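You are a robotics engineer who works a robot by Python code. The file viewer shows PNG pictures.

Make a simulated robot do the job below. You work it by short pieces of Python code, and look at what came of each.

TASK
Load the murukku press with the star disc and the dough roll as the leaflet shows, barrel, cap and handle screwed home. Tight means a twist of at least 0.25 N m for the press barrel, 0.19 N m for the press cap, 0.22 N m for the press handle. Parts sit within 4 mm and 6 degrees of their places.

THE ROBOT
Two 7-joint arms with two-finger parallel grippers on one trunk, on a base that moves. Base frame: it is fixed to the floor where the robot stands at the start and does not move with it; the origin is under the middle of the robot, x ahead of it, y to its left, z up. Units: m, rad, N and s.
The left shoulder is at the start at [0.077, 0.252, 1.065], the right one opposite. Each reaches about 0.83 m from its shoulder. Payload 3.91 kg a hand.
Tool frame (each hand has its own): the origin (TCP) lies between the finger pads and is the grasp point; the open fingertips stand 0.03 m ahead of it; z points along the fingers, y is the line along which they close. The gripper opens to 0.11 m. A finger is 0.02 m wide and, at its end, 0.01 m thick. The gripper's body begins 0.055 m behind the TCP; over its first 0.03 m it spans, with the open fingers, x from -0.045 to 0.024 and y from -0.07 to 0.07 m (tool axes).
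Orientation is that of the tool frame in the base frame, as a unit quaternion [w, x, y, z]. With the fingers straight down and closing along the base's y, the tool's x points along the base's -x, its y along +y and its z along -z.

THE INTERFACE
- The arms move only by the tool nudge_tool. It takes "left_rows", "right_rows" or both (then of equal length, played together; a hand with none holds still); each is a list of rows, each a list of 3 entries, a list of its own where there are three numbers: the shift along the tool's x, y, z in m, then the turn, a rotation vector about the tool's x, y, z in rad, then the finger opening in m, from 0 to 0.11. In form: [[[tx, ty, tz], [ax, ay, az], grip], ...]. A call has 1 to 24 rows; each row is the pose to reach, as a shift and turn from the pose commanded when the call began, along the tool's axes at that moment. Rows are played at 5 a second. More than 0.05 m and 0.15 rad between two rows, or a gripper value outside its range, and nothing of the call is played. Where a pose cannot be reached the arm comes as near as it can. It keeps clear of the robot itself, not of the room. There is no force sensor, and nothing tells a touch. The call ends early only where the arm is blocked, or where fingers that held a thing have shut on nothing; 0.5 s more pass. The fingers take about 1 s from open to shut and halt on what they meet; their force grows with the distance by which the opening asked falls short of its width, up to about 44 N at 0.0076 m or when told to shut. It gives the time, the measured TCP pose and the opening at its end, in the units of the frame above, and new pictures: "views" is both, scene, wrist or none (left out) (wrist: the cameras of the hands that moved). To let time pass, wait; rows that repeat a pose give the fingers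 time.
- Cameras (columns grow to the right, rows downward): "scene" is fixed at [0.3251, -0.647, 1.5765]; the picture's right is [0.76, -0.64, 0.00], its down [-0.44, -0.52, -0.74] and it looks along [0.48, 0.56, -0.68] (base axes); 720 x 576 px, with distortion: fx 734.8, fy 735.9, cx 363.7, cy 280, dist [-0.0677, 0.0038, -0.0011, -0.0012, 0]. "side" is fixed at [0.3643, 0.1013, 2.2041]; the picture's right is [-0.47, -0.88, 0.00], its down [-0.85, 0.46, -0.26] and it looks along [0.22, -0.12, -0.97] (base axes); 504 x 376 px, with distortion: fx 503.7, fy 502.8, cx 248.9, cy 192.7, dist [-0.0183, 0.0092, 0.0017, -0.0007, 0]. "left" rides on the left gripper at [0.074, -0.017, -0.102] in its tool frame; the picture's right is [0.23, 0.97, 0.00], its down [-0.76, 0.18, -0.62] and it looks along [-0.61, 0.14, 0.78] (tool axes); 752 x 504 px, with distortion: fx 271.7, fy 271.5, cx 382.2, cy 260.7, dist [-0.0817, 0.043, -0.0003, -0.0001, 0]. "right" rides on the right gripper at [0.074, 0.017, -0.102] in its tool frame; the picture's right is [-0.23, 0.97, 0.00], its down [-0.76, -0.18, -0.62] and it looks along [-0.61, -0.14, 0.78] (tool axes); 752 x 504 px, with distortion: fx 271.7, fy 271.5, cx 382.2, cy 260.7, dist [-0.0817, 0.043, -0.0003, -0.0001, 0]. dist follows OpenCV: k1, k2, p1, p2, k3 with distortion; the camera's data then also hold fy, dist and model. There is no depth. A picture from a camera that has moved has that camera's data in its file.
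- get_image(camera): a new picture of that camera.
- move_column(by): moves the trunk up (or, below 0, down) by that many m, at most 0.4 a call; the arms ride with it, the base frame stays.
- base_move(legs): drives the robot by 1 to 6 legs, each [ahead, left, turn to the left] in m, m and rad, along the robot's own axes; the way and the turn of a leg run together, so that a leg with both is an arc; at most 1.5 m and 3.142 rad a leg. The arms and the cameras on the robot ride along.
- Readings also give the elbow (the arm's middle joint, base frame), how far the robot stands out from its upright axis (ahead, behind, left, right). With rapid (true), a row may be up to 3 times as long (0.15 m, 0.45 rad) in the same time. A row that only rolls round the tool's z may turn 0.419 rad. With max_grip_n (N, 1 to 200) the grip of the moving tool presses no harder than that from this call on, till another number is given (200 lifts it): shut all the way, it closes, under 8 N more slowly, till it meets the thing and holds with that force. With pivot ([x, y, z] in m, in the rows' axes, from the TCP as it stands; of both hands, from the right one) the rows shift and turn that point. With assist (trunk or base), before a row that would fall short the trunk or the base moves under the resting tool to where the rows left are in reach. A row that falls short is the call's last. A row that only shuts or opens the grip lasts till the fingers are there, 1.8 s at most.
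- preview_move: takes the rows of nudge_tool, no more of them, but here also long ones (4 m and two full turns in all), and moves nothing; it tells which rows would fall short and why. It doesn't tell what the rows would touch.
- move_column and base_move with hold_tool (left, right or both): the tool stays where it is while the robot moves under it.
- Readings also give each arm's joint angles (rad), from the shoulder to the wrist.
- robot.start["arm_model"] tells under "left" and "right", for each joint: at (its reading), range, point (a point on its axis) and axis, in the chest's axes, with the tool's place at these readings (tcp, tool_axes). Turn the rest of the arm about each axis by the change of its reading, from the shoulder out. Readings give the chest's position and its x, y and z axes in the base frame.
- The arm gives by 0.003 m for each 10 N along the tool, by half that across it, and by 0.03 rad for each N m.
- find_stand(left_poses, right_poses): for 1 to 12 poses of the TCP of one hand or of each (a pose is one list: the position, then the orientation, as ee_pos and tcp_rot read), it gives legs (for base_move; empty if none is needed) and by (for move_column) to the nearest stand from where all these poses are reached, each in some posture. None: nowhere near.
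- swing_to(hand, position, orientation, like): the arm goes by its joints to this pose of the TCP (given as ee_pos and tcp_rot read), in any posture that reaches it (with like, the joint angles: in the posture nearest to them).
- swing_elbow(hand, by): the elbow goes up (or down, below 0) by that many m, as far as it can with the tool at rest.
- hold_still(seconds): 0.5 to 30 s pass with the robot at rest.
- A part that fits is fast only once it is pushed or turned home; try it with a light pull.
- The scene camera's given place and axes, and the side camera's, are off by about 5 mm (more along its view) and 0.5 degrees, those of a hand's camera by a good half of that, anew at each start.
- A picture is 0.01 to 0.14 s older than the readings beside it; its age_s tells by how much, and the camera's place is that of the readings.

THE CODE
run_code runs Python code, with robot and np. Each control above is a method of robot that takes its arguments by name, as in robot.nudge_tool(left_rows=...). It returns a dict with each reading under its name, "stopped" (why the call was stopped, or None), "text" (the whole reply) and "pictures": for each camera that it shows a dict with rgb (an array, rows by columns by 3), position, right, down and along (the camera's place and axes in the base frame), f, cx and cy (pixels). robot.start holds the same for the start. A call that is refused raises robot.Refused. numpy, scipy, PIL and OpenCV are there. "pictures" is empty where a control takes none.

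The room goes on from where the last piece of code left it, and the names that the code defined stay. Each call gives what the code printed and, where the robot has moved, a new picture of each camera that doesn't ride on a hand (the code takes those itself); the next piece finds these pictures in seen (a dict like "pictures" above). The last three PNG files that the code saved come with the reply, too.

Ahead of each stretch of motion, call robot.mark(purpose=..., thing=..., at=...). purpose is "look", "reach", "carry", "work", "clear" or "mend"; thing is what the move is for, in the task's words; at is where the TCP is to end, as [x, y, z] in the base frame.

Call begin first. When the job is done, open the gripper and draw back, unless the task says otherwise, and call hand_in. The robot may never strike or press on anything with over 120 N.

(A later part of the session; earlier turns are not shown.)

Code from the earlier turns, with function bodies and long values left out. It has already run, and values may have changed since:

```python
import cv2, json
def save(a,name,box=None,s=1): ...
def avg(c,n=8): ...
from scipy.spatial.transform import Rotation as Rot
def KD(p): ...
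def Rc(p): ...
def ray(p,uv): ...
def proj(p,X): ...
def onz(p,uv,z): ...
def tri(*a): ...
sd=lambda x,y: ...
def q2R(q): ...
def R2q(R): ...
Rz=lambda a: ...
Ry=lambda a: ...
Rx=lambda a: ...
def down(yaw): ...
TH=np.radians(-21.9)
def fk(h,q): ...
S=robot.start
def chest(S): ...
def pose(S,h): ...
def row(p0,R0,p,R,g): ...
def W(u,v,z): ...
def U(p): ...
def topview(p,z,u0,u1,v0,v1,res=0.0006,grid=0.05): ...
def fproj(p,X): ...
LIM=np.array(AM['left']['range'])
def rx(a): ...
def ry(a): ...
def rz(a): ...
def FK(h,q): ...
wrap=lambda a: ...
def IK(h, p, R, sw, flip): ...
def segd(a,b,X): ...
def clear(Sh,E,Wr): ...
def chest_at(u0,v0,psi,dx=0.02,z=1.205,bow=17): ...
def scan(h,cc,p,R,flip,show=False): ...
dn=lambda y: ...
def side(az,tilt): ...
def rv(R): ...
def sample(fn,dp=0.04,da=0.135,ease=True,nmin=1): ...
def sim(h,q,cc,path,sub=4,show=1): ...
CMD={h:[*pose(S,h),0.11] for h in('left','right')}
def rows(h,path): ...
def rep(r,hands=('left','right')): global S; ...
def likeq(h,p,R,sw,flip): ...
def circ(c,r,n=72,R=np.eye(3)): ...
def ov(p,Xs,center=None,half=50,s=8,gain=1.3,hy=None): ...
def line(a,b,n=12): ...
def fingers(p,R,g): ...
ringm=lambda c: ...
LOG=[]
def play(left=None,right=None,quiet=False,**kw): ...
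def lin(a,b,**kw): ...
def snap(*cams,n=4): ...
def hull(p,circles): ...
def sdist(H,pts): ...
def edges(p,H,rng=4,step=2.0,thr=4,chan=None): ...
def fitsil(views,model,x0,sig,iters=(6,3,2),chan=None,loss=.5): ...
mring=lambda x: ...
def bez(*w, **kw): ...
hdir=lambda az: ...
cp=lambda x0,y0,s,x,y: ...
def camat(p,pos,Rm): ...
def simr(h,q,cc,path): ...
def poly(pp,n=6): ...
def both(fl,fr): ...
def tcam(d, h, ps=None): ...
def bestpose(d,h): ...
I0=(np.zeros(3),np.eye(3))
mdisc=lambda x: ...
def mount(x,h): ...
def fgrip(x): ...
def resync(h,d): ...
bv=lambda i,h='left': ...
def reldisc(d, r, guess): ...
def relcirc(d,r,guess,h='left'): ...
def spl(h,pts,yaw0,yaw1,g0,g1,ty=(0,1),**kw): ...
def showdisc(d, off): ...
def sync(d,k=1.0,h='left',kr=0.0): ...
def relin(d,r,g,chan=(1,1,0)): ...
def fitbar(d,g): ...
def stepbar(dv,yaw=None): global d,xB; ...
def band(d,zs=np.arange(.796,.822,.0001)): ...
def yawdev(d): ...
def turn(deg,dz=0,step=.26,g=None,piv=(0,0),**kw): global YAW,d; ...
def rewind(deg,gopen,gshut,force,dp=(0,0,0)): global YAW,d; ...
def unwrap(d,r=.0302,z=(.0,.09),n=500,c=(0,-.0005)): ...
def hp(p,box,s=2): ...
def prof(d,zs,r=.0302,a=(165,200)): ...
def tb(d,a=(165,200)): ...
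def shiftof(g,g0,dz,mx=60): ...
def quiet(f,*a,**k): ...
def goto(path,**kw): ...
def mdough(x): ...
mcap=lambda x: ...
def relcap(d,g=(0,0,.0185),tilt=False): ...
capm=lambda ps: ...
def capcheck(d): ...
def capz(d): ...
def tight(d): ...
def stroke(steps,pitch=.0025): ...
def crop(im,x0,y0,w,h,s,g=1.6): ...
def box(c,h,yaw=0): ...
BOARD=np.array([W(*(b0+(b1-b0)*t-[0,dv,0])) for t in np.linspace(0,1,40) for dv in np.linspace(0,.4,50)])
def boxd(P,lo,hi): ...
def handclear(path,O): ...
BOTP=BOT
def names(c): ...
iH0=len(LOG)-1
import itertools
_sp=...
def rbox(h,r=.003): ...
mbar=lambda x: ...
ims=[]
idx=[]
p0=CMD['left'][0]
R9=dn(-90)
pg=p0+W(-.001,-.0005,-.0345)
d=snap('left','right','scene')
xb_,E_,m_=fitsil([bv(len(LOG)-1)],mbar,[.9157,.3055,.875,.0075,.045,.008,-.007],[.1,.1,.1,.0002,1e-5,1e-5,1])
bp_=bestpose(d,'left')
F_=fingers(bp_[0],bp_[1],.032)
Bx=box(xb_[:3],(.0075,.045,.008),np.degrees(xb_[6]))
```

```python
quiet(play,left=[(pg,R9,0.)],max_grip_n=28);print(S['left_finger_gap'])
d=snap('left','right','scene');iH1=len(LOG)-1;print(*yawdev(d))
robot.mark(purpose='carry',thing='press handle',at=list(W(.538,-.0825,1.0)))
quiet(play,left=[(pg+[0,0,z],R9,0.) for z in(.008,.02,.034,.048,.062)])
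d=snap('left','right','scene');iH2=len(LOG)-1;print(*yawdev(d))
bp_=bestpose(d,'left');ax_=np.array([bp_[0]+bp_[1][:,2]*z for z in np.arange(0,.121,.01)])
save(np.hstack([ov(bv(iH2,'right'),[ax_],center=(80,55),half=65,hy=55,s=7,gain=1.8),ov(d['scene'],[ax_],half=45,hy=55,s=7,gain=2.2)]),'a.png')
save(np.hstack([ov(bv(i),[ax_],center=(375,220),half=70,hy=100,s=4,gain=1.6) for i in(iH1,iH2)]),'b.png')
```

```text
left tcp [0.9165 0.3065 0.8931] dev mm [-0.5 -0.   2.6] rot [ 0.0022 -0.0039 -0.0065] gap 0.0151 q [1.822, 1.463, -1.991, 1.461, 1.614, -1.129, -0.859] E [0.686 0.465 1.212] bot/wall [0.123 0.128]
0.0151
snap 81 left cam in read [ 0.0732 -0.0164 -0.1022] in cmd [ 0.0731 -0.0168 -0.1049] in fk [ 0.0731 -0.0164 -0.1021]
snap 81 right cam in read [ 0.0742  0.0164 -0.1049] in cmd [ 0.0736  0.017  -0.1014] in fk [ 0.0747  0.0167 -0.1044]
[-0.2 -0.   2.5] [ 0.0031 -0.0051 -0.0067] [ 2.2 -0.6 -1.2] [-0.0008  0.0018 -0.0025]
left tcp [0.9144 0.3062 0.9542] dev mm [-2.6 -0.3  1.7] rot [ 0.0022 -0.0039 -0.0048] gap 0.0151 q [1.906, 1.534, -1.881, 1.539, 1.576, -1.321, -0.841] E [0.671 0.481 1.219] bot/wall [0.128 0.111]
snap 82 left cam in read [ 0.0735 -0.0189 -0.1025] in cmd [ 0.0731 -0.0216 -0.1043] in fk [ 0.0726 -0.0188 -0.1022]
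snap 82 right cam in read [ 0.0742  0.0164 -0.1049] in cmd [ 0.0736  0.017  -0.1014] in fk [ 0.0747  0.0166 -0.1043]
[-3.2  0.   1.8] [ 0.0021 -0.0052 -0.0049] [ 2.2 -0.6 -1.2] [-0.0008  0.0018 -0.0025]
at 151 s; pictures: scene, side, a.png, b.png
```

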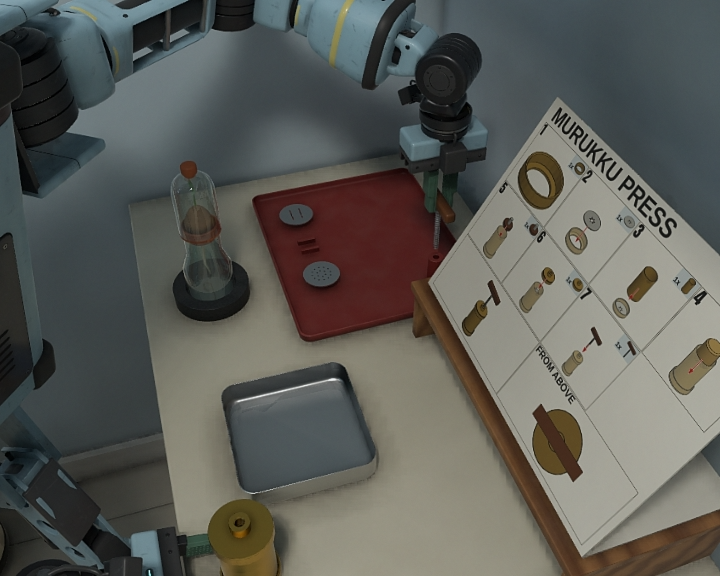

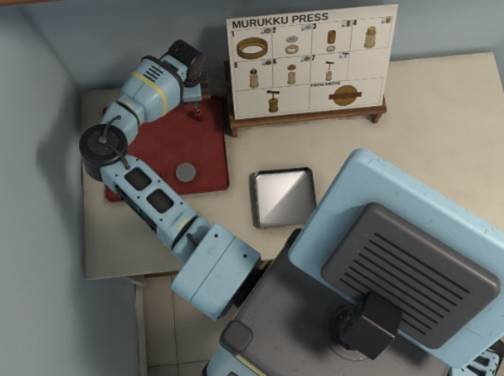

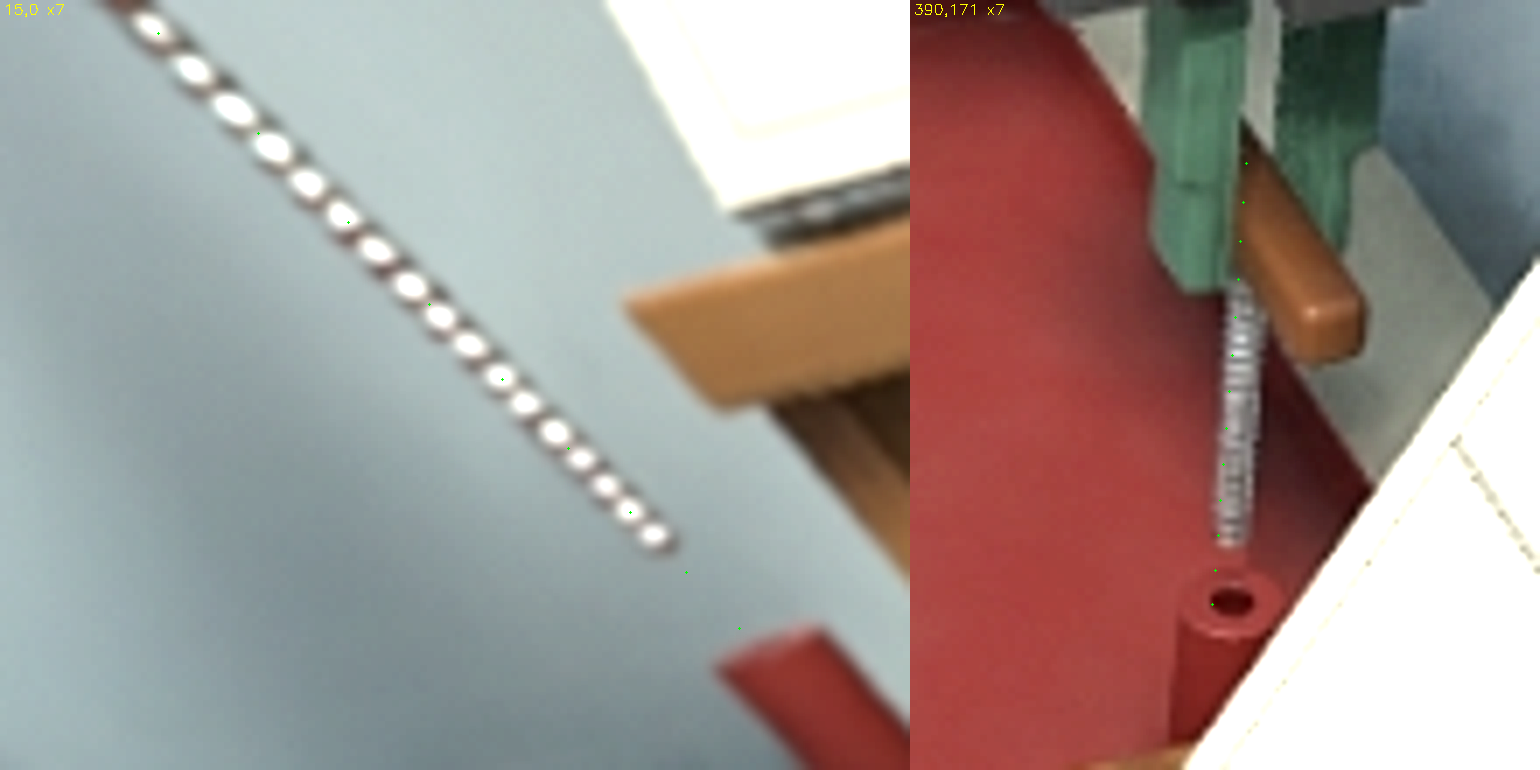

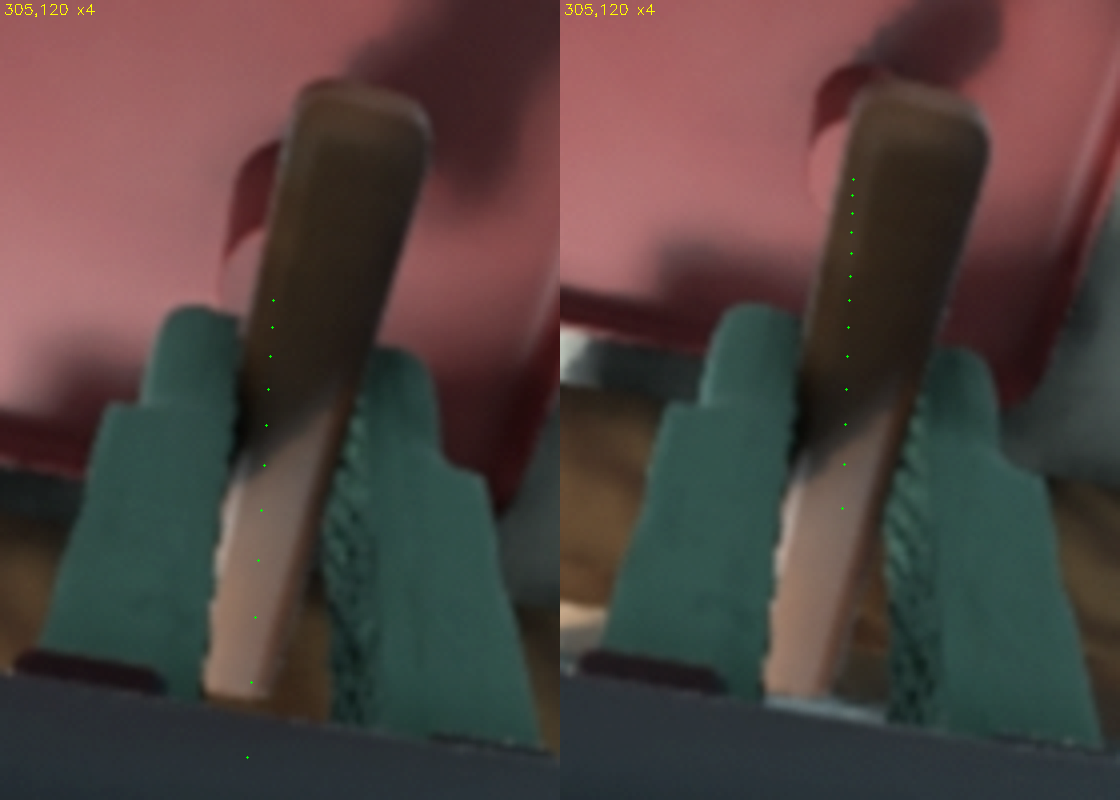

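```python
print(LIM)
for yw in(25,-30,-90):
    path=spl('left',[(.915,.307,1.0),(.76,.31,1.04),(.66,.12,1.05),(.54,-.083,1.06),(.54,-.083,1.022)],-90,yw,0,0,ty=(.25,.95))
    print(yw,len(path),handclear(path,BOARD).min(),handclear(path,BOTP).min())
    print(simr('left',S['left_joint angles'],chest(S),path))
    print(robot.preview_move(left_rows=rows('left',path[:24]))['text'])
sim('left',S['left_joint angles'],chest(S),path);print(S['trunk travel'] if 'trunk travel' in S else [k for k in S])
```

```text
[[-1.1519  2.9671]
 [-0.4014  2.5656]
 [-2.5656  2.5656]
 [ 0.0349  2.5133]
 [-2.8623  2.8623]
 [-2.0071  2.0071]
 [-3.002   3.002 ]]
25 21 0.044 0.133
(array([ 1.9545,  0.4766, -1.7324,  2.1138,  1.6019, -1.4253,  2.7919]), 'bot 0.129 wall 0.077 lim 0.11 err 0.000', array([0.73, 0.15, 1.26]))
every row is in reach
-30 16 0.044 0.136
(array([ 1.9481,  0.4775, -1.7258,  2.1138,  1.5989, -1.4314,  1.8322]), 'bot 0.129 wall 0.077 lim 0.11 err 0.000', array([0.73, 0.15, 1.25]))
every row is in reach
-90 16 0.044 0.142
(array([ 1.9414,  0.4785, -1.7187,  2.1138,  1.5957, -1.4379,  0.7851]), 'bot 0.129 wall 0.077 lim 0.11 err 0.000', array([0.73, 0.15, 1.25]))
every row is in reach
0 [ 1.93  1.55 -1.86  1.57  1.57 -1.37 -0.82] tcp [0.909 0.306 0.97 ] E [0.67 0.49 1.22] W [0.91 0.31 1.16] bot 0.129 wall 0.106 err 0.000
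1 [ 1.97  1.63 -1.82  1.73  1.54 -1.45 -0.73] tcp [0.877 0.298 0.991] E [0.65 0.51 1.22] W [0.88 0.3  1.18] bot 0.130 wall 0.090 err 0.000
2 [ 1.99  1.67 -1.79  1.89  1.53 -1.5  -0.62] tcp [0.843 0.284 1.006] E [0.64 0.52 1.22] W [0.84 0.28 1.2 ] bot 0.131 wall 0.080 err 0.000
3 [ 2.    1.68 -1.78  2.02  1.53 -1.54 -0.5 ] tcp [0.811 0.264 1.016] E [0.64 0.52 1.22] W [0.81 0.26 1.21] bot 0.131 wall 0.077 err 0.000
4 [ 2.01  1.67 -1.76  2.14  1.54 -1.56 -0.37] tcp [0.781 0.24  1.024] E [0.64 0.52 1.22] W [0.78 0.24 1.21] bot 0.131 wall 0.080 err 0.000
5 [ 2.02  1.63 -1.76  2.23  1.56 -1.57 -0.24] tcp [0.752 0.214 1.03 ] E [0.65 0.51 1.22] W [0.75 0.21 1.22] bot 0.132 wall 0.089 err 0.000
6 [ 2.02  1.56 -1.75  2.31  1.57 -1.57 -0.09] tcp [0.725 0.186 1.035] E [0.67 0.49 1.23] W [0.73 0.19 1.23] bot 0.133 wall 0.106 err 0.000
7 [ 2.02  1.46 -1.75  2.36  1.59 -1.56  0.06] tcp [0.7   0.156 1.039] E [0.69 0.46 1.23] W [0.7  0.16 1.23] bot 0.135 wall 0.130 err 0.000
8 [ 2.02  1.34 -1.74  2.39  1.6  -1.55  0.2 ] tcp [0.675 0.126 1.042] E [0.71 0.43 1.24] W [0.68 0.13 1.23] bot 0.141 wall 0.163 err 0.000
9 [ 2.02  1.21 -1.74  2.4   1.62 -1.53  0.34] tcp [0.652 0.094 1.044] E [0.73 0.39 1.25] W [0.65 0.09 1.23] bot 0.148 wall 0.202 err 0.000
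10 [ 2.02  1.07 -1.73  2.39  1.63 -1.51  0.47] tcp [0.63  0.062 1.046] E [0.74 0.35 1.25] W [0.63 0.06 1.24] bot 0.158 wall 0.246 err 0.000
11 [ 2.01  0.93 -1.72  2.36  1.63 -1.49  0.58] tcp [0.608 0.029 1.046] E [0.75 0.3  1.26] W [0.61 0.03 1.24] bot 0.169 wall 0.293 err 0.000
12 [ 2.    0.79 -1.71  2.3   1.64 -1.48  0.66] tcp [ 0.587 -0.005  1.045] E [0.75 0.26 1.26] W [ 0.59 -0.    1.23] bot 0.179 wall 0.316 err 0.000
13 [ 1.98  0.65 -1.7   2.23  1.64 -1.47  0.73] tcp [ 0.567 -0.038  1.042] E [0.75 0.21 1.26] W [ 0.57 -0.04  1.23] bot 0.188 wall 0.316 err 0.000
14 [ 1.96  0.52 -1.7   2.15  1.62 -1.45  0.77] tcp [ 0.547 -0.071  1.034] E [0.74 0.17 1.26] W [ 0.55 -0.07  1.22] bot 0.195 wall 0.316 err 0.000
15 [ 1.94  0.48 -1.72  2.11  1.6  -1.44  0.79] tcp [ 0.54  -0.083  1.022] E [0.73 0.15 1.25] W [ 0.54 -0.08  1.21] bot 0.196 wall 0.316 err 0.000
['stopped', 'text', 'time_s', 'left_ee_pos', 'left_tcp_rot', 'left_finger_gap', 'left_joint angles', 'left_elbow', 'right_ee_pos', 'right_tcp_rot', 'right_finger_gap', 'right_joint angles', 'right_elbow', 'trunk travel left (down, up)', 'robot x, y, heading', 'stands out', 'chest position', 'chest axes', 'pictures', 'arm_model', "right joints allow a turn about the tool's z of", "left joints allow a turn about the tool's z of"]
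at 151 s; pictures: scene, side
```

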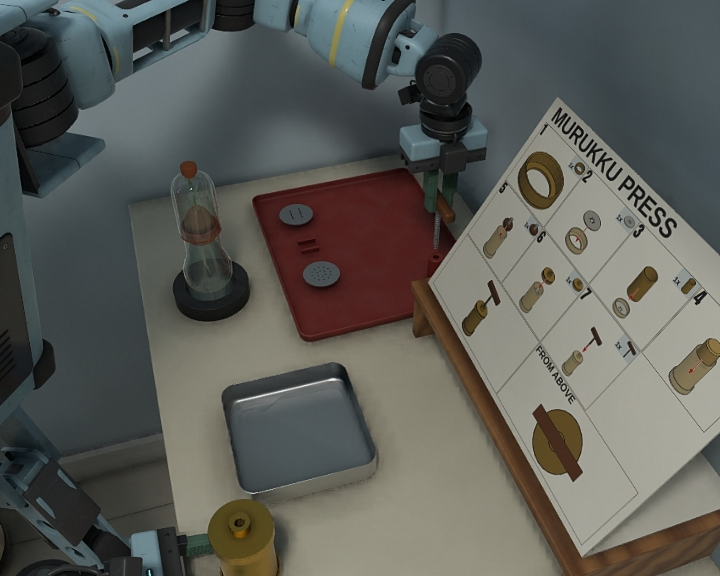

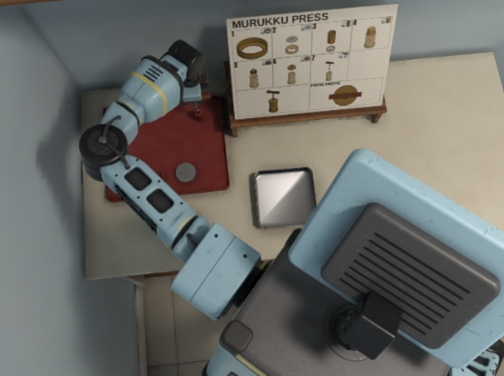

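```python
path=spl('left',[(.915,.307,1.0),(.76,.31,1.04),(.66,.12,1.05),(.54,-.083,1.06),(.54,-.083,1.022)],-90,25,0,0,ty=(.2,.95))
robot.mark(purpose='carry',thing='press handle',at=list(W(.539,-.083,1.007)))
goto(path);YAW=25.
d=snap('left','right','scene');iH3=len(LOG)-1;print(*yawdev(d))
bp_=bestpose(d,'left');print(U(bp_[0]))
def rodm(bp_,L=.106): return np.vstack([np.array([bp_[0]+bp_[1][:,2]*z for z in np.linspace(.026,L,17)]),circ(bp_[0]+bp_[1][:,2]*L,.004,16)])
capm=lambda u,v,z=.889:np.vstack([circ(W(u,v,z),.034),circ(W(u,v,z+.013),.0115,30),circ(W(u,v,z+.013),.0045,16)])
save(np.hstack([ov(bv(iH3),[rodm(bp_),capm(.538,-.0825)],center=(375,170),half=60,hy=70,s=6,gain=1.6),ov(d['scene'],[rodm(bp_),capm(.538,-.0825)],half=50,hy=60,s=7,gain=2.)]),'a.png')
```

```text
20 [ 1.95  0.48 -1.73  2.11  1.6  -1.43  2.79] bot 0.129 wall 0.077 lim 0.11 err 0.000 [0.73 0.15 1.26]
left tcp [ 0.5393 -0.0823  1.0232] dev mm [-0.7  0.7  1.2] rot [ 0.      0.     -0.0041] gap 0.0151 q [2.021, 0.469, -1.792, 2.124, 1.635, -1.368, 2.793] E [0.733 0.15  1.273] bot/wall [0.2   0.316]
snap 83 left cam in read [ 0.0738 -0.0168 -0.1033] in cmd [ 0.0742 -0.0156 -0.1045] in fk [ 0.0737 -0.0185 -0.1029]
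snap 83 right cam in read [ 0.0743  0.0164 -0.1049] in cmd [ 0.0737  0.017  -0.1013] in fk [ 0.0749  0.0169 -0.1038]
[-1.3  1.1  1.4] [-0.0018  0.0017 -0.0033] [ 2.1 -0.4 -1.2] [-0.0008  0.0019 -0.0012]
[ 0.5387 -0.0819  1.0234]
at 155 s; pictures: scene, side, a.png
```

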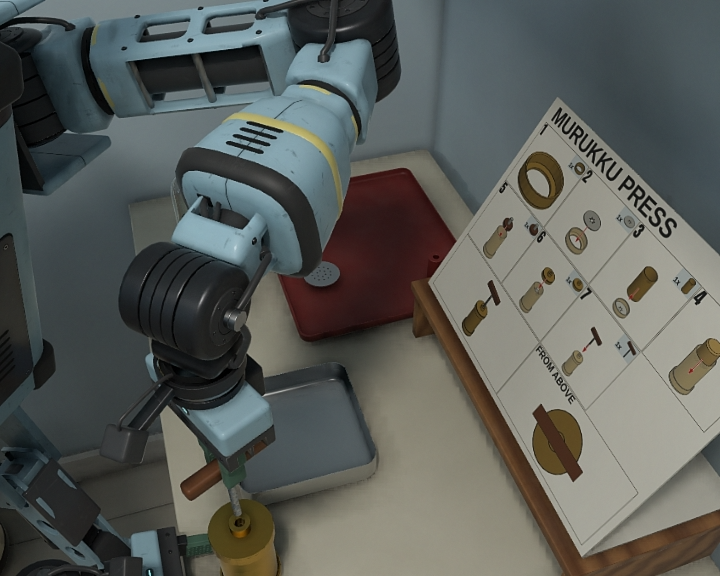

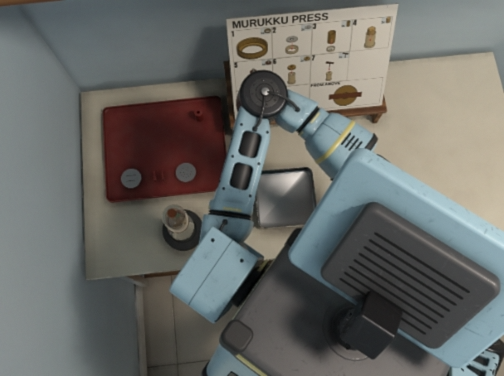

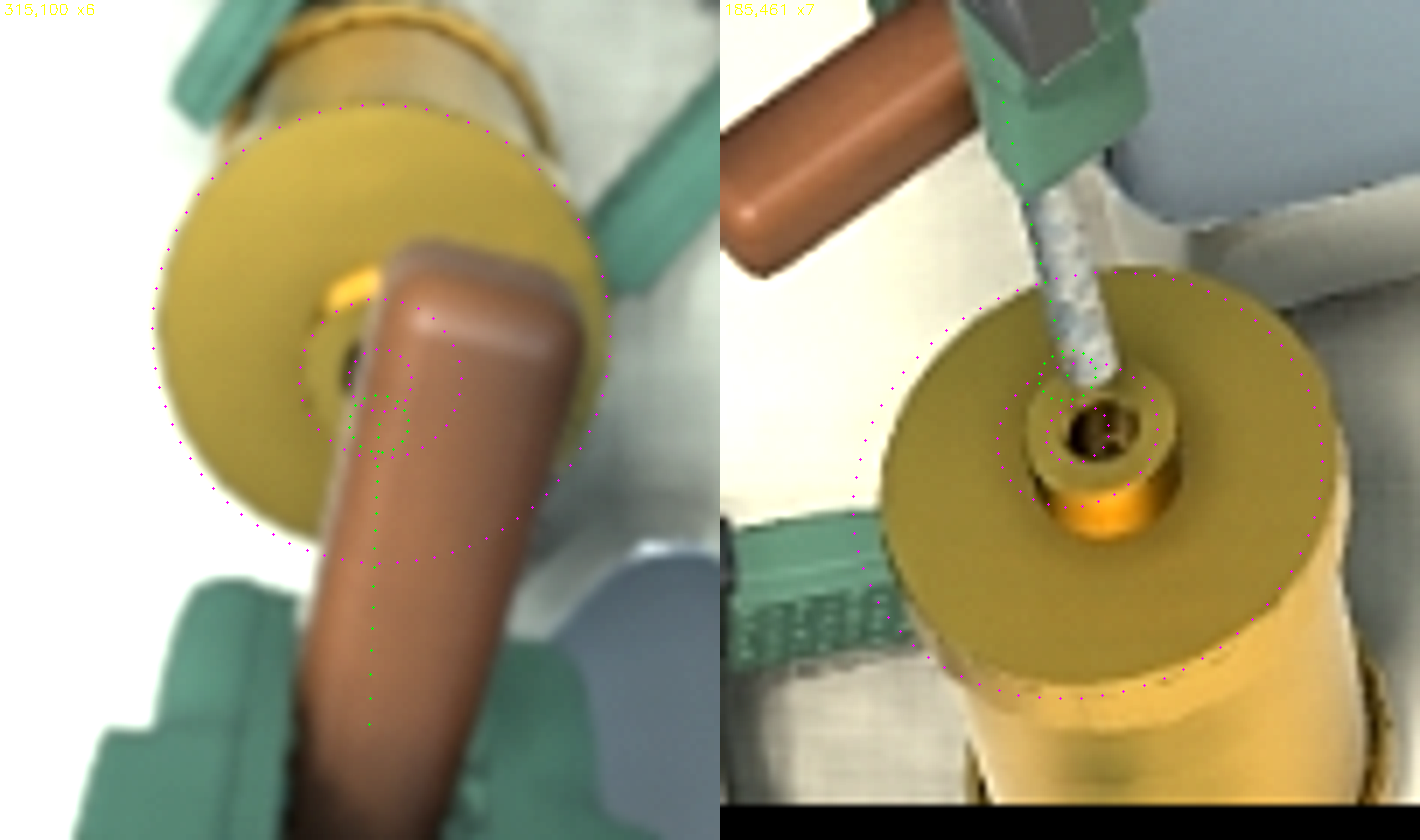

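```python
p0=CMD['left'][0];R25=dn(25)
quiet(play,left=[(p0+W(0,-.0003,-.008),R25,0.),(p0+W(0,-.0004,-.013),R25,0.)])
def look7():
    global d,bp_
    d=snap('left','right','scene');print(*yawdev(d));bp_=bestpose(d,'left');print(U(bp_[0]),S['left_finger_gap'])
    save(np.hstack([ov(bv(len(LOG)-1),[rodm(bp_),capm(.538,-.0825)],center=(375,170),half=60,hy=70,s=6,gain=1.6),ov(d['scene'],[],center=(236,510),half=35,hy=42,s=10,gain=2.)]),'a.png')
quiet(look7)
```

```text
left tcp [ 0.539  -0.0829  1.0113] dev mm [-1.   0.5  2.3] rot [ 0.      0.     -0.0041] gap 0.0151 q [1.997, 0.466, -1.812, 2.121, 1.6, -1.354, 2.796] E [0.731 0.147 1.265] bot/wall [0.199 0.316]
[-0.9  1.3  1.4] [-0.0009  0.0005 -0.0037] [ 2.2 -0.2 -1. ] [-0.0003  0.0017 -0.0016]
[ 0.5391 -0.0821  1.0104] 0.0151
at 156 s; pictures: scene, side, a.png
```

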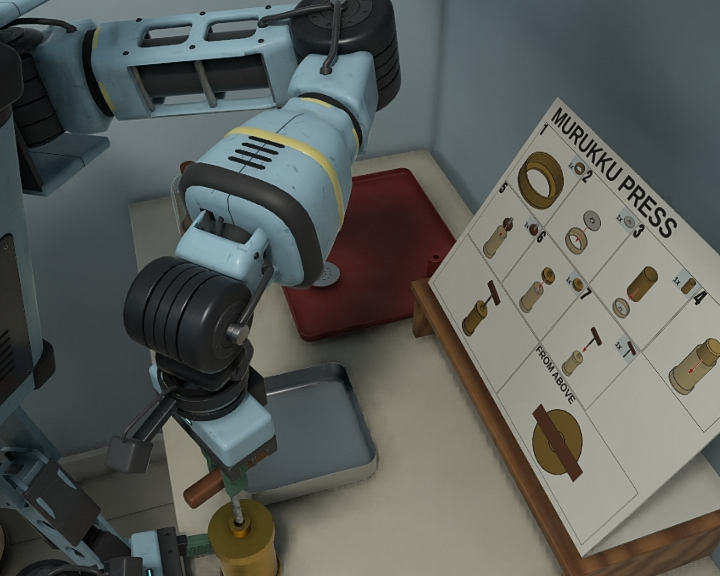

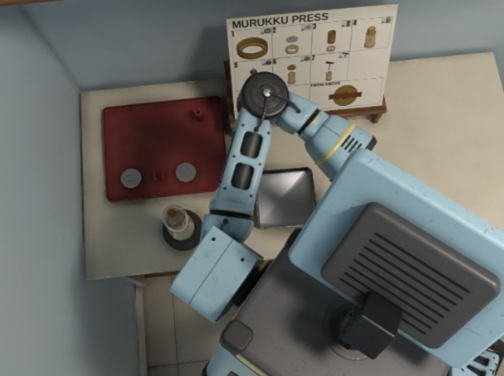

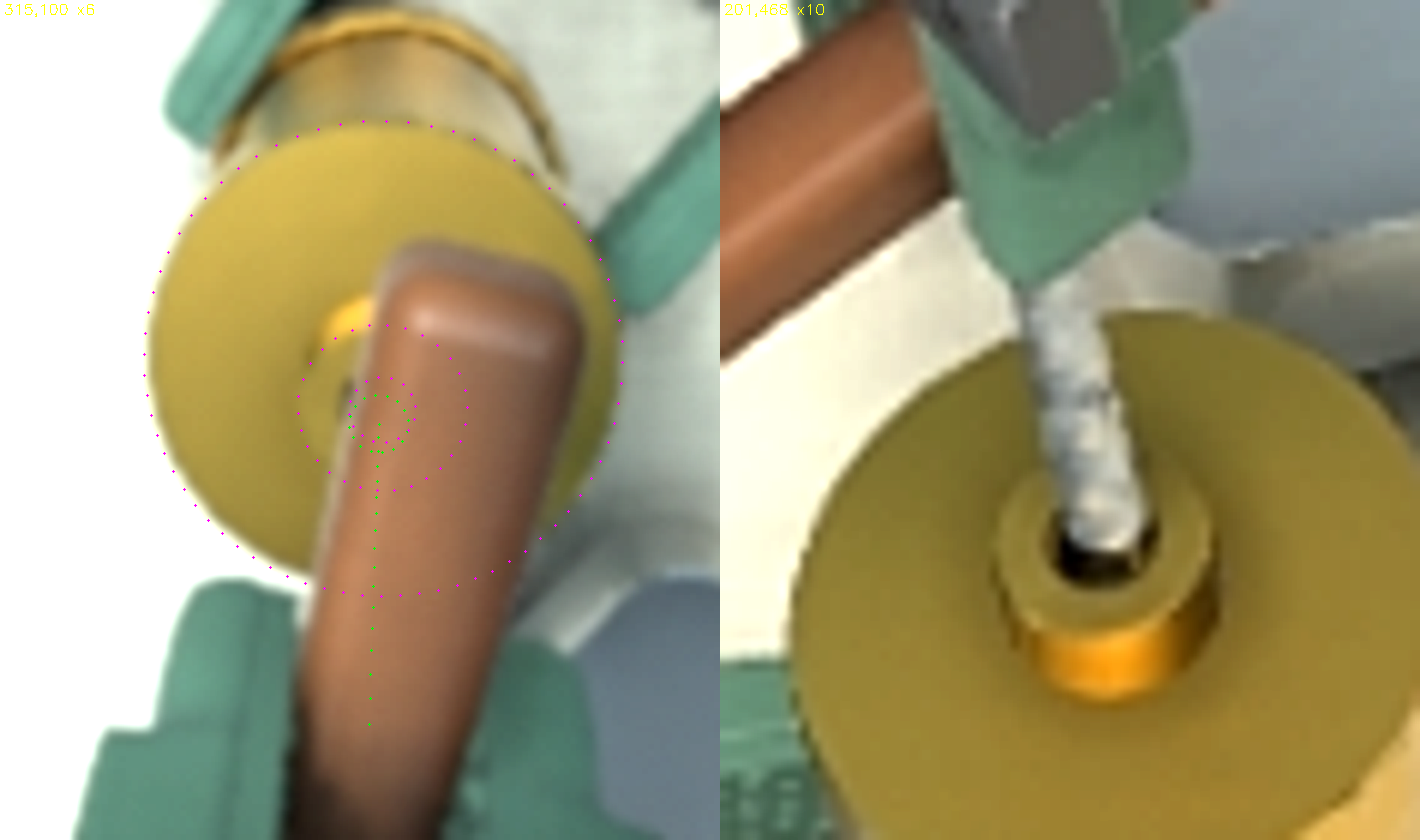

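```python
p0=CMD['left'][0]
quiet(play,left=[(p0+W(-.0002,-.0007,-.003),R25,0.),(p0+W(-.0002,-.0007,-.008),R25,0.)])
quiet(look7)
```

```text
left tcp [ 0.539  -0.0819  1.0044] dev mm [-0.8  2.2  3.4] rot [ 0.0008 -0.0018 -0.0041] gap 0.0151 q [1.986, 0.461, -1.817, 2.115, 1.588, -1.351, 2.798] E [0.731 0.148 1.261] bot/wall [0.198 0.316]
[-1.4  1.7  3.5] [-0.0009 -0.0001 -0.004 ] [ 2.1 -0.6 -1.1] [ 0.0021  0.0003 -0.0021]
[ 0.5384 -0.0824  1.0045] 0.0151
at 157 s; pictures: scene, side, a.png
```

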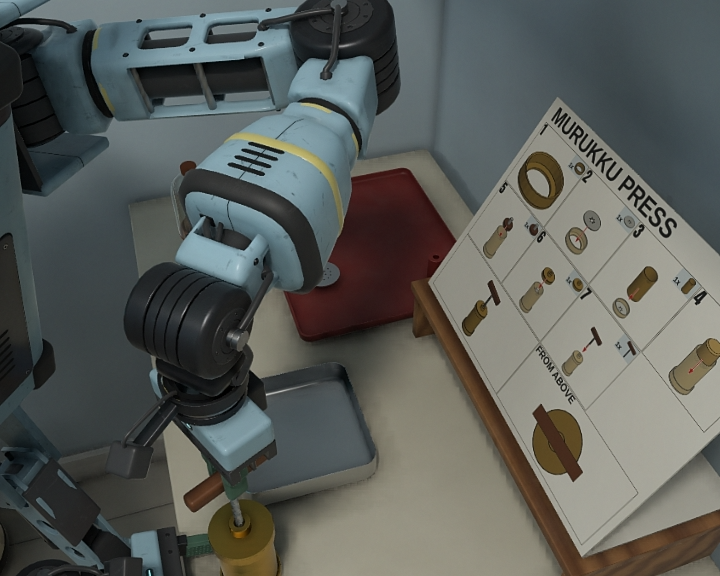

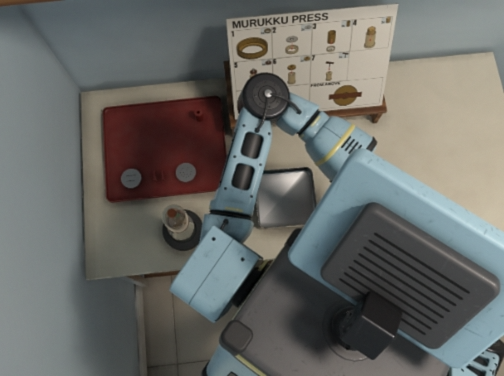

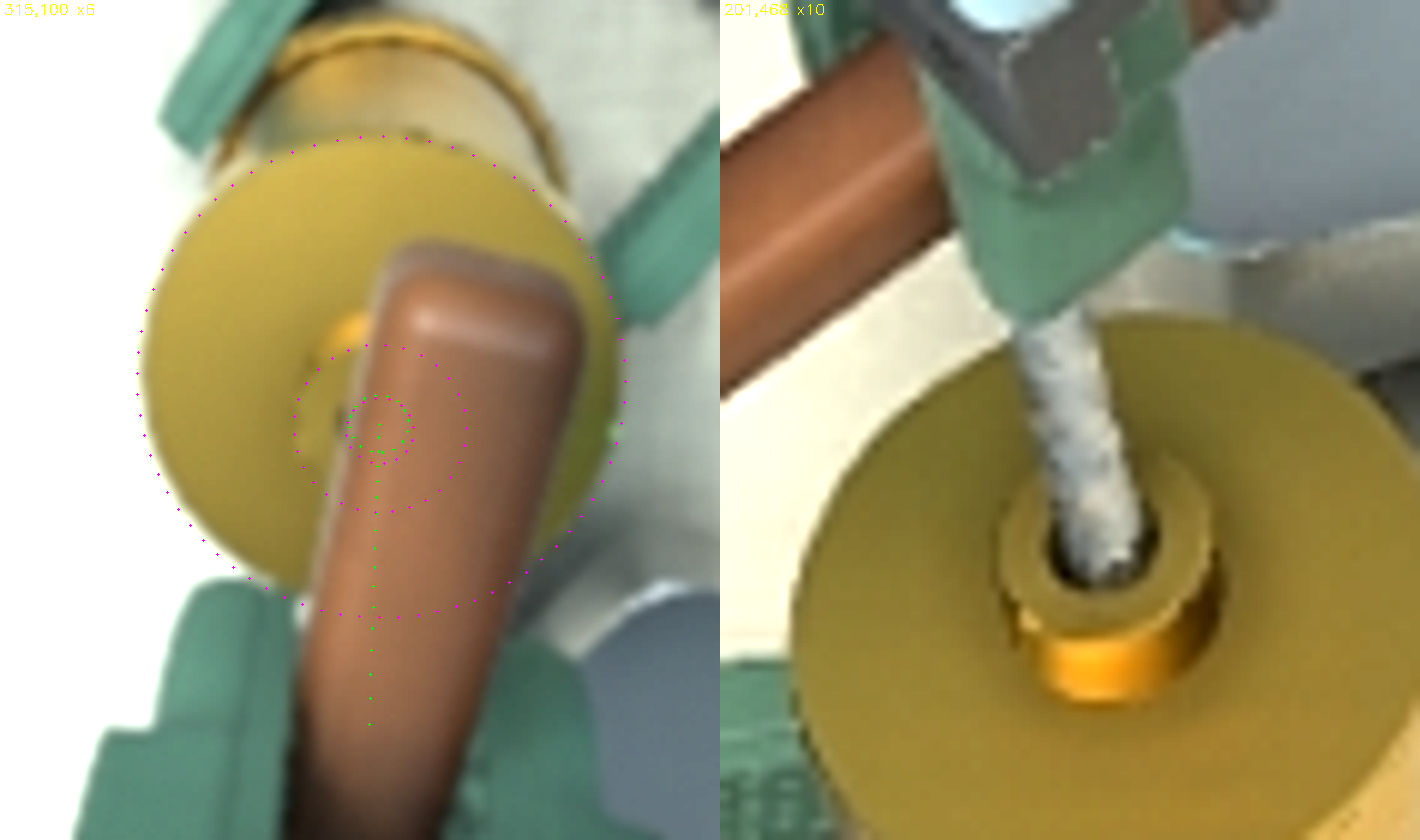

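```python
p0=CMD['left'][0]
robot.mark(purpose='work',thing='press handle',at=list(p0+[0,0,-.008]))
quiet(play,left=[(p0+W(0,0,-.0025),R25,0.)])
quiet(look7)
def capin(d,z=.115):
    x,E,m=fitsil([tcam(d,'left',I0)],lambda x:[circ(x[:3],.034)],[0,0,z],[.1,.1,.1],iters=(6,3,2),chan=(0,0,1));return (x*1000).round(2),round(m,2)
for i in range(iH3,len(LOG)): print(i,capin(LOG[i],bestpose(LOG[i],'left')[0][2]-.888))
```

```text
left tcp [ 0.5387 -0.0822  1.0044] dev mm [-1.1  1.9  5.9] rot [ 0.0053 -0.0021 -0.0041] gap 0.0151 q [1.984, 0.457, -1.817, 2.112, 1.588, -1.353, 2.8] E [0.729 0.146 1.261] bot/wall [0.199 0.316]
[-1.6  0.9  6.4] [ 0.0015 -0.002  -0.0036] [ 2.2 -1.  -1.4] [ 0.0035  0.0006 -0.001 ]
[ 0.5382 -0.0832  1.0049] 0.0151
83 (array([  1.07,   0.02, 136.58]), 0.13)
84 (array([  1.19,   0.3 , 123.25]), 0.2)
85 (array([  0.21,   0.02, 119.23]), 0.18)
86 (array([  0.24,   0.05, 119.07]), 0.2)
at 157 s; pictures: scene, side, a.png
```

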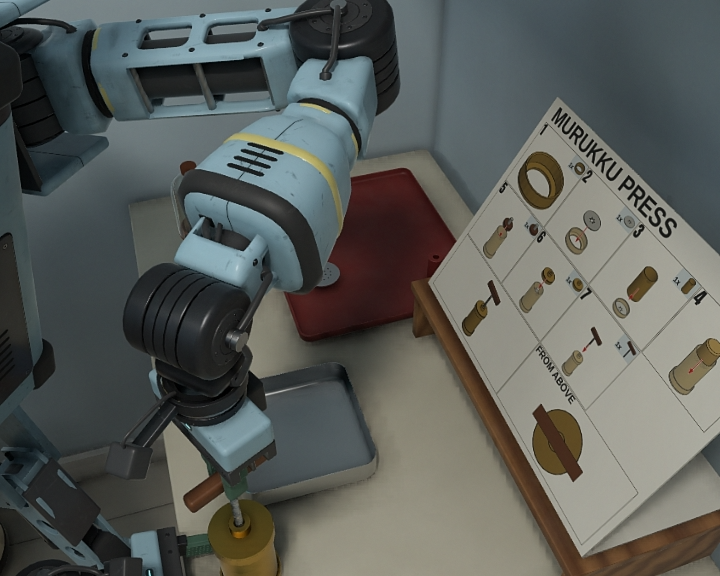

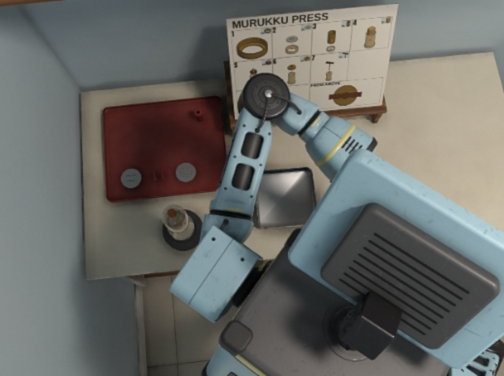

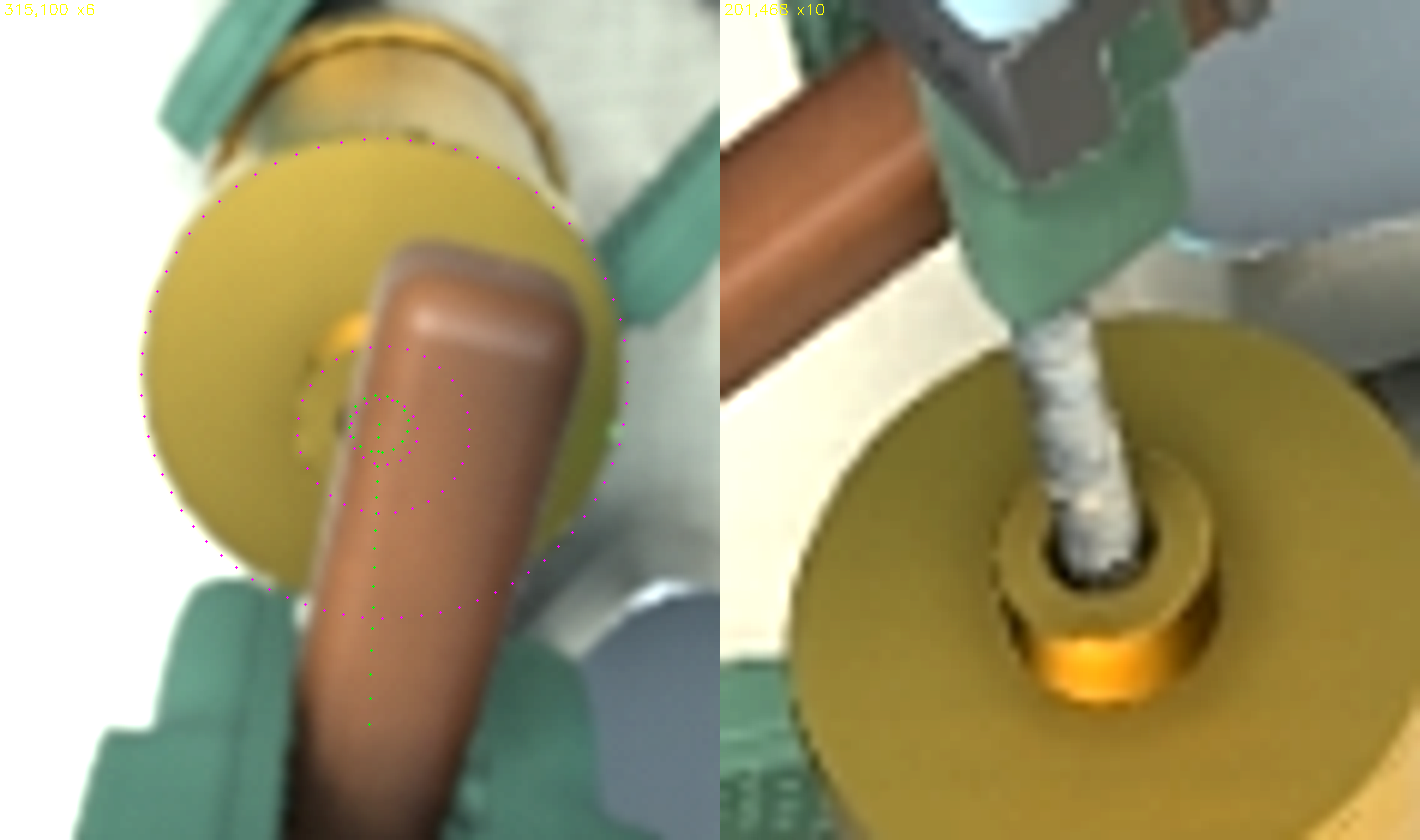

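```python
quiet(turn,90,.001)
print(capin(d,.118),S['left_finger_gap'])
quiet(look7)
```

```text
left tcp [ 0.5401 -0.0815  1.0043] dev mm [0.3 2.6 4.8] rot [ 0.0082 -0.0011  0.0039] gap 0.0151 q [1.997, 0.456, -1.827, 2.112, 1.599, -1.344, 1.234] E [0.73  0.148 1.264] bot/wall [0.2   0.317]
yaw -65.0 dev [-0.9  1.7  5. ] [0.0086 0.0008 0.005 ] [ 2.3 -1.1 -1.1] [ 0.0055 -0.0007 -0.0018] z 1.0045
(array([  2.03,  -1.35, 112.9 ]), 0.23) 0.0151
[-0.9  1.7  5. ] [0.0086 0.0008 0.005 ] [ 2.3 -1.1 -1.1] [ 0.0055 -0.0007 -0.0018]
[ 0.5389 -0.0824  1.0045] 0.0151
at 159 s; pictures: scene, side, a.png
```

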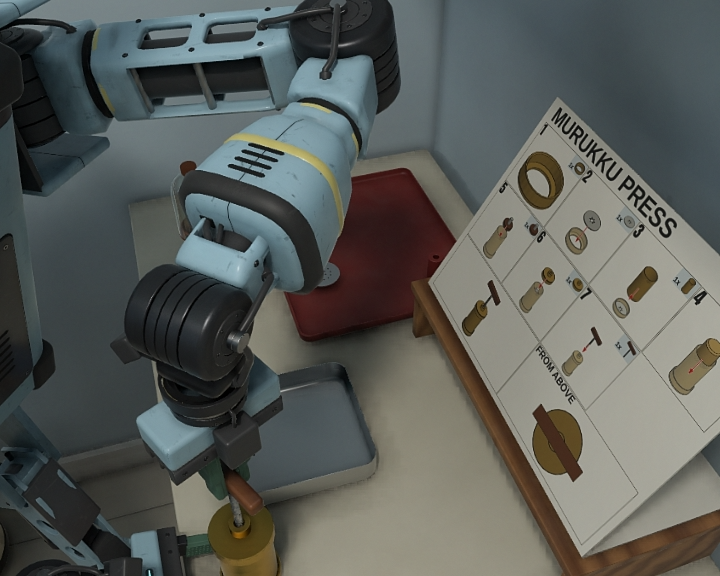

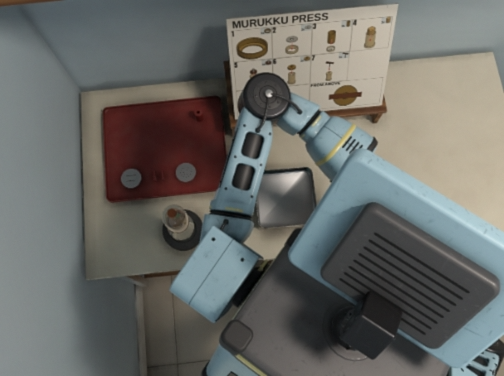

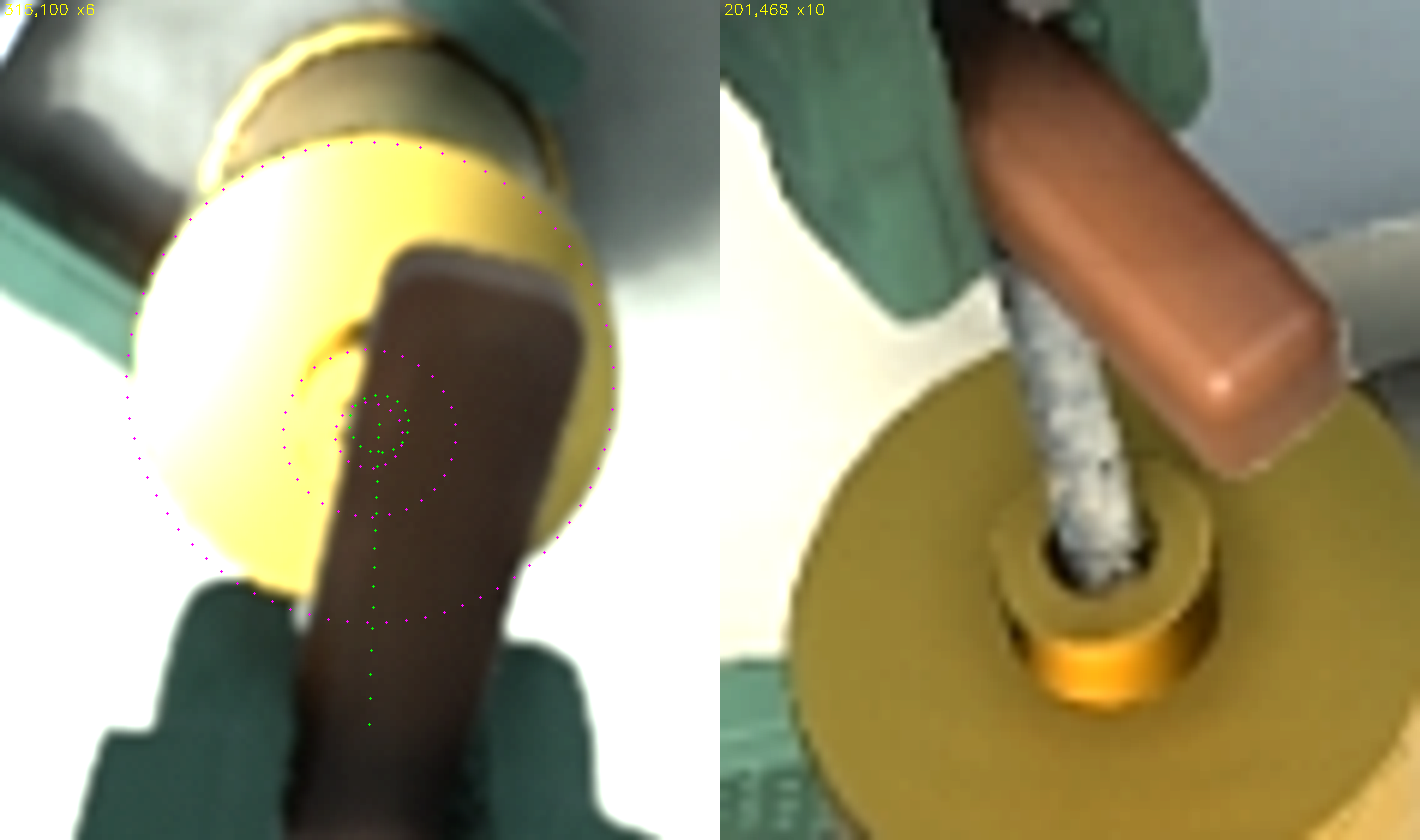

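```python
def stroke7(steps,pitch=.0025):
    for s in steps:
        quiet(turn,s,-pitch*s/360);y=yawdev(d);print('  gap',S['left_finger_gap'],'J7',S['left_joint angles'][6])
        if tight(d) or y[3][2]<-.009 or S['left_finger_gap']>.0165: print('TIGHT');return True
    return False
tt=stroke7([90,90,60],pitch=.0015)
quiet(look7)
```

```text
left tcp [ 0.5372 -0.0834  1.0036] dev mm [-2.6  0.7  4.5] rot [ 0.004  -0.0092  0.0019] gap 0.0151 q [1.993, 0.452, -1.824, 2.117, 1.587, -1.351, -0.328] E [0.727 0.146 1.262] bot/wall [0.2   0.318]
yaw -155.0 dev [-2.1  1.3  4.8] [ 0.0059 -0.0096  0.0019] [ 1.8 -1.4 -1.1] [ 0.0053 -0.0055 -0.0039] z 1.004
  gap 0.0151 J7 -0.328
left tcp [ 0.538  -0.0833  1.0029] dev mm [-1.8  0.8  4.1] rot [ 0.0067 -0.0048  0.0053] gap 0.0151 q [1.977, 0.456, -1.82, 2.11, 1.583, -1.351, -1.902] E [0.731 0.147 1.26 ] bot/wall [0.199 0.316]
yaw -245.0 dev [-1.6  0.9  3.2] [ 0.0043 -0.0044  0.006 ] [ 1.8 -1.1 -1.6] [ 0.0016 -0.0003 -0.0028] z 1.0019
  gap 0.0151 J7 -1.902
left tcp [ 0.538  -0.0842  1.001 ] dev mm [-1.8 -0.1  2.5] rot [ 0.0065 -0.005  -0.0019] gap 0.0151 q [1.983, 0.45, -1.824, 2.108, 1.585, -1.351, -2.955] E [0.733 0.143 1.261] bot/wall [0.199 0.317]
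yaw -305.0 dev [-1.8  0.1  2.7] [ 0.0058 -0.0054 -0.0014] [ 2.1 -1.  -1.1] [ 0.0049  0.     -0.0044] z 1.0012
  gap 0.0151 J7 -2.955
[-1.8  0.1  2.7] [ 0.0058 -0.0054 -0.0014] [ 2.1 -1.  -1.1] [ 0.0049  0.     -0.0044]
[ 0.538  -0.084   1.0012] 0.0151
at 164 s; pictures: scene, side, a.png
```

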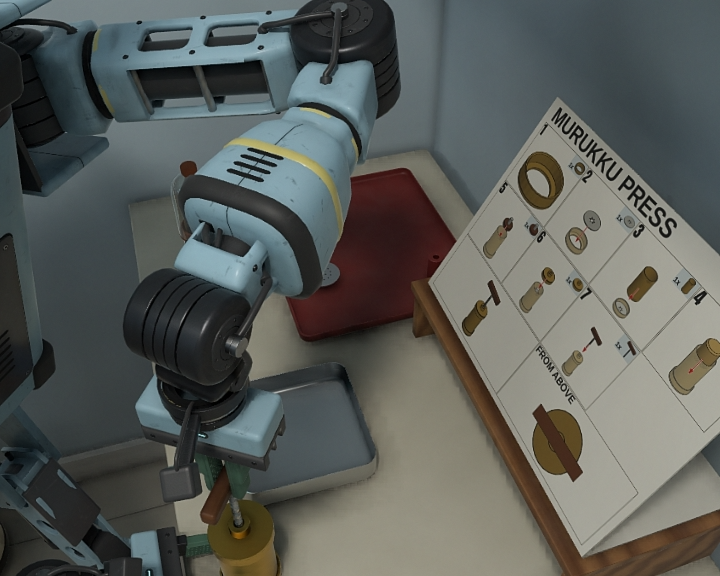

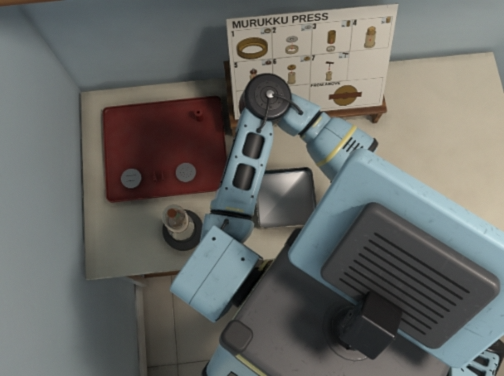

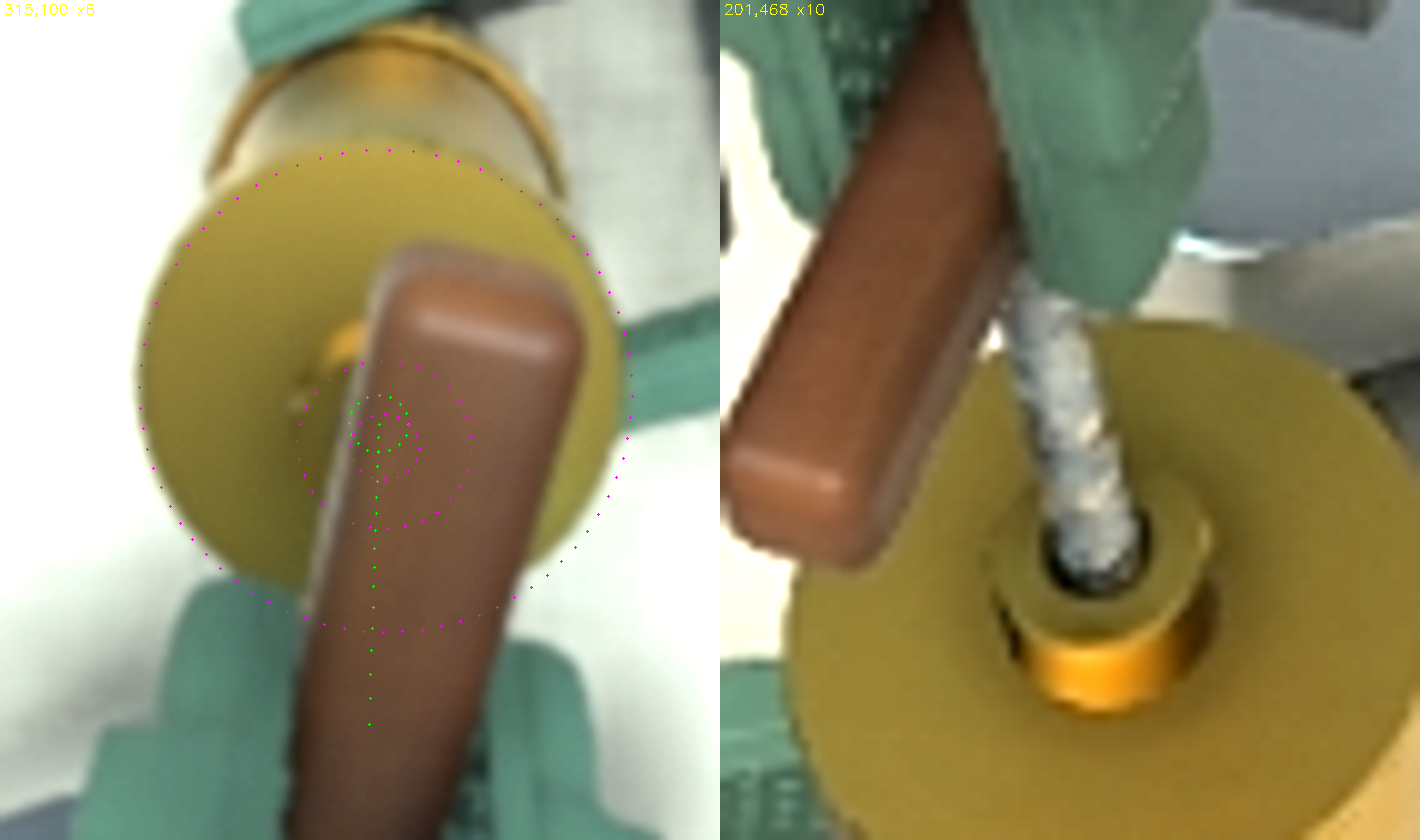

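```python
quiet(rewind,270,.11,None,15,dp=(0,.0008,0))
quiet(look7)
mb0=lambda x:[rbox((.0075,.045,.008))@Rot.from_euler('z',x[3]).as_matrix().T+x[:3]]
c_=tcam(d,'left',I0);xb_,E_,m_=fitsil([c_],mb0,[0,0,.017,0],[.1,.1,.1,1],iters=(8,4,2));print(xb_,m_)
save(ov(c_,[mb0(xb_)[0][::7]],half=160,hy=80,s=4,gain=1.5),'b.png')
```

```text
left tcp [ 0.5376 -0.0824  0.9967] dev mm [-2.2  0.9 -1.8] rot [0.0062 0.0013 0.0005] gap 0.1097 q [1.977, 0.456, -1.827, 2.115, 1.578, -1.344, 1.761] E [0.731 0.147 1.259] bot/wall [0.197 0.316]
open dev [-2.4  0.9 -1.4] [0.0056 0.003  0.001 ] [ 2.2 -0.6 -1.8] [-0.0018  0.0039 -0.0028]
[-2.4  0.9 -1.4] [0.0056 0.003  0.001 ] [ 2.2 -0.6 -1.8] [-0.0018  0.0039 -0.0028]
[ 0.5374 -0.0824  0.9971] 0.1097
[ 0.0008  0.0014  0.0135 -0.0043] 0.10103379806460566
at 168 s; pictures: scene, side, a.png, b.png
```

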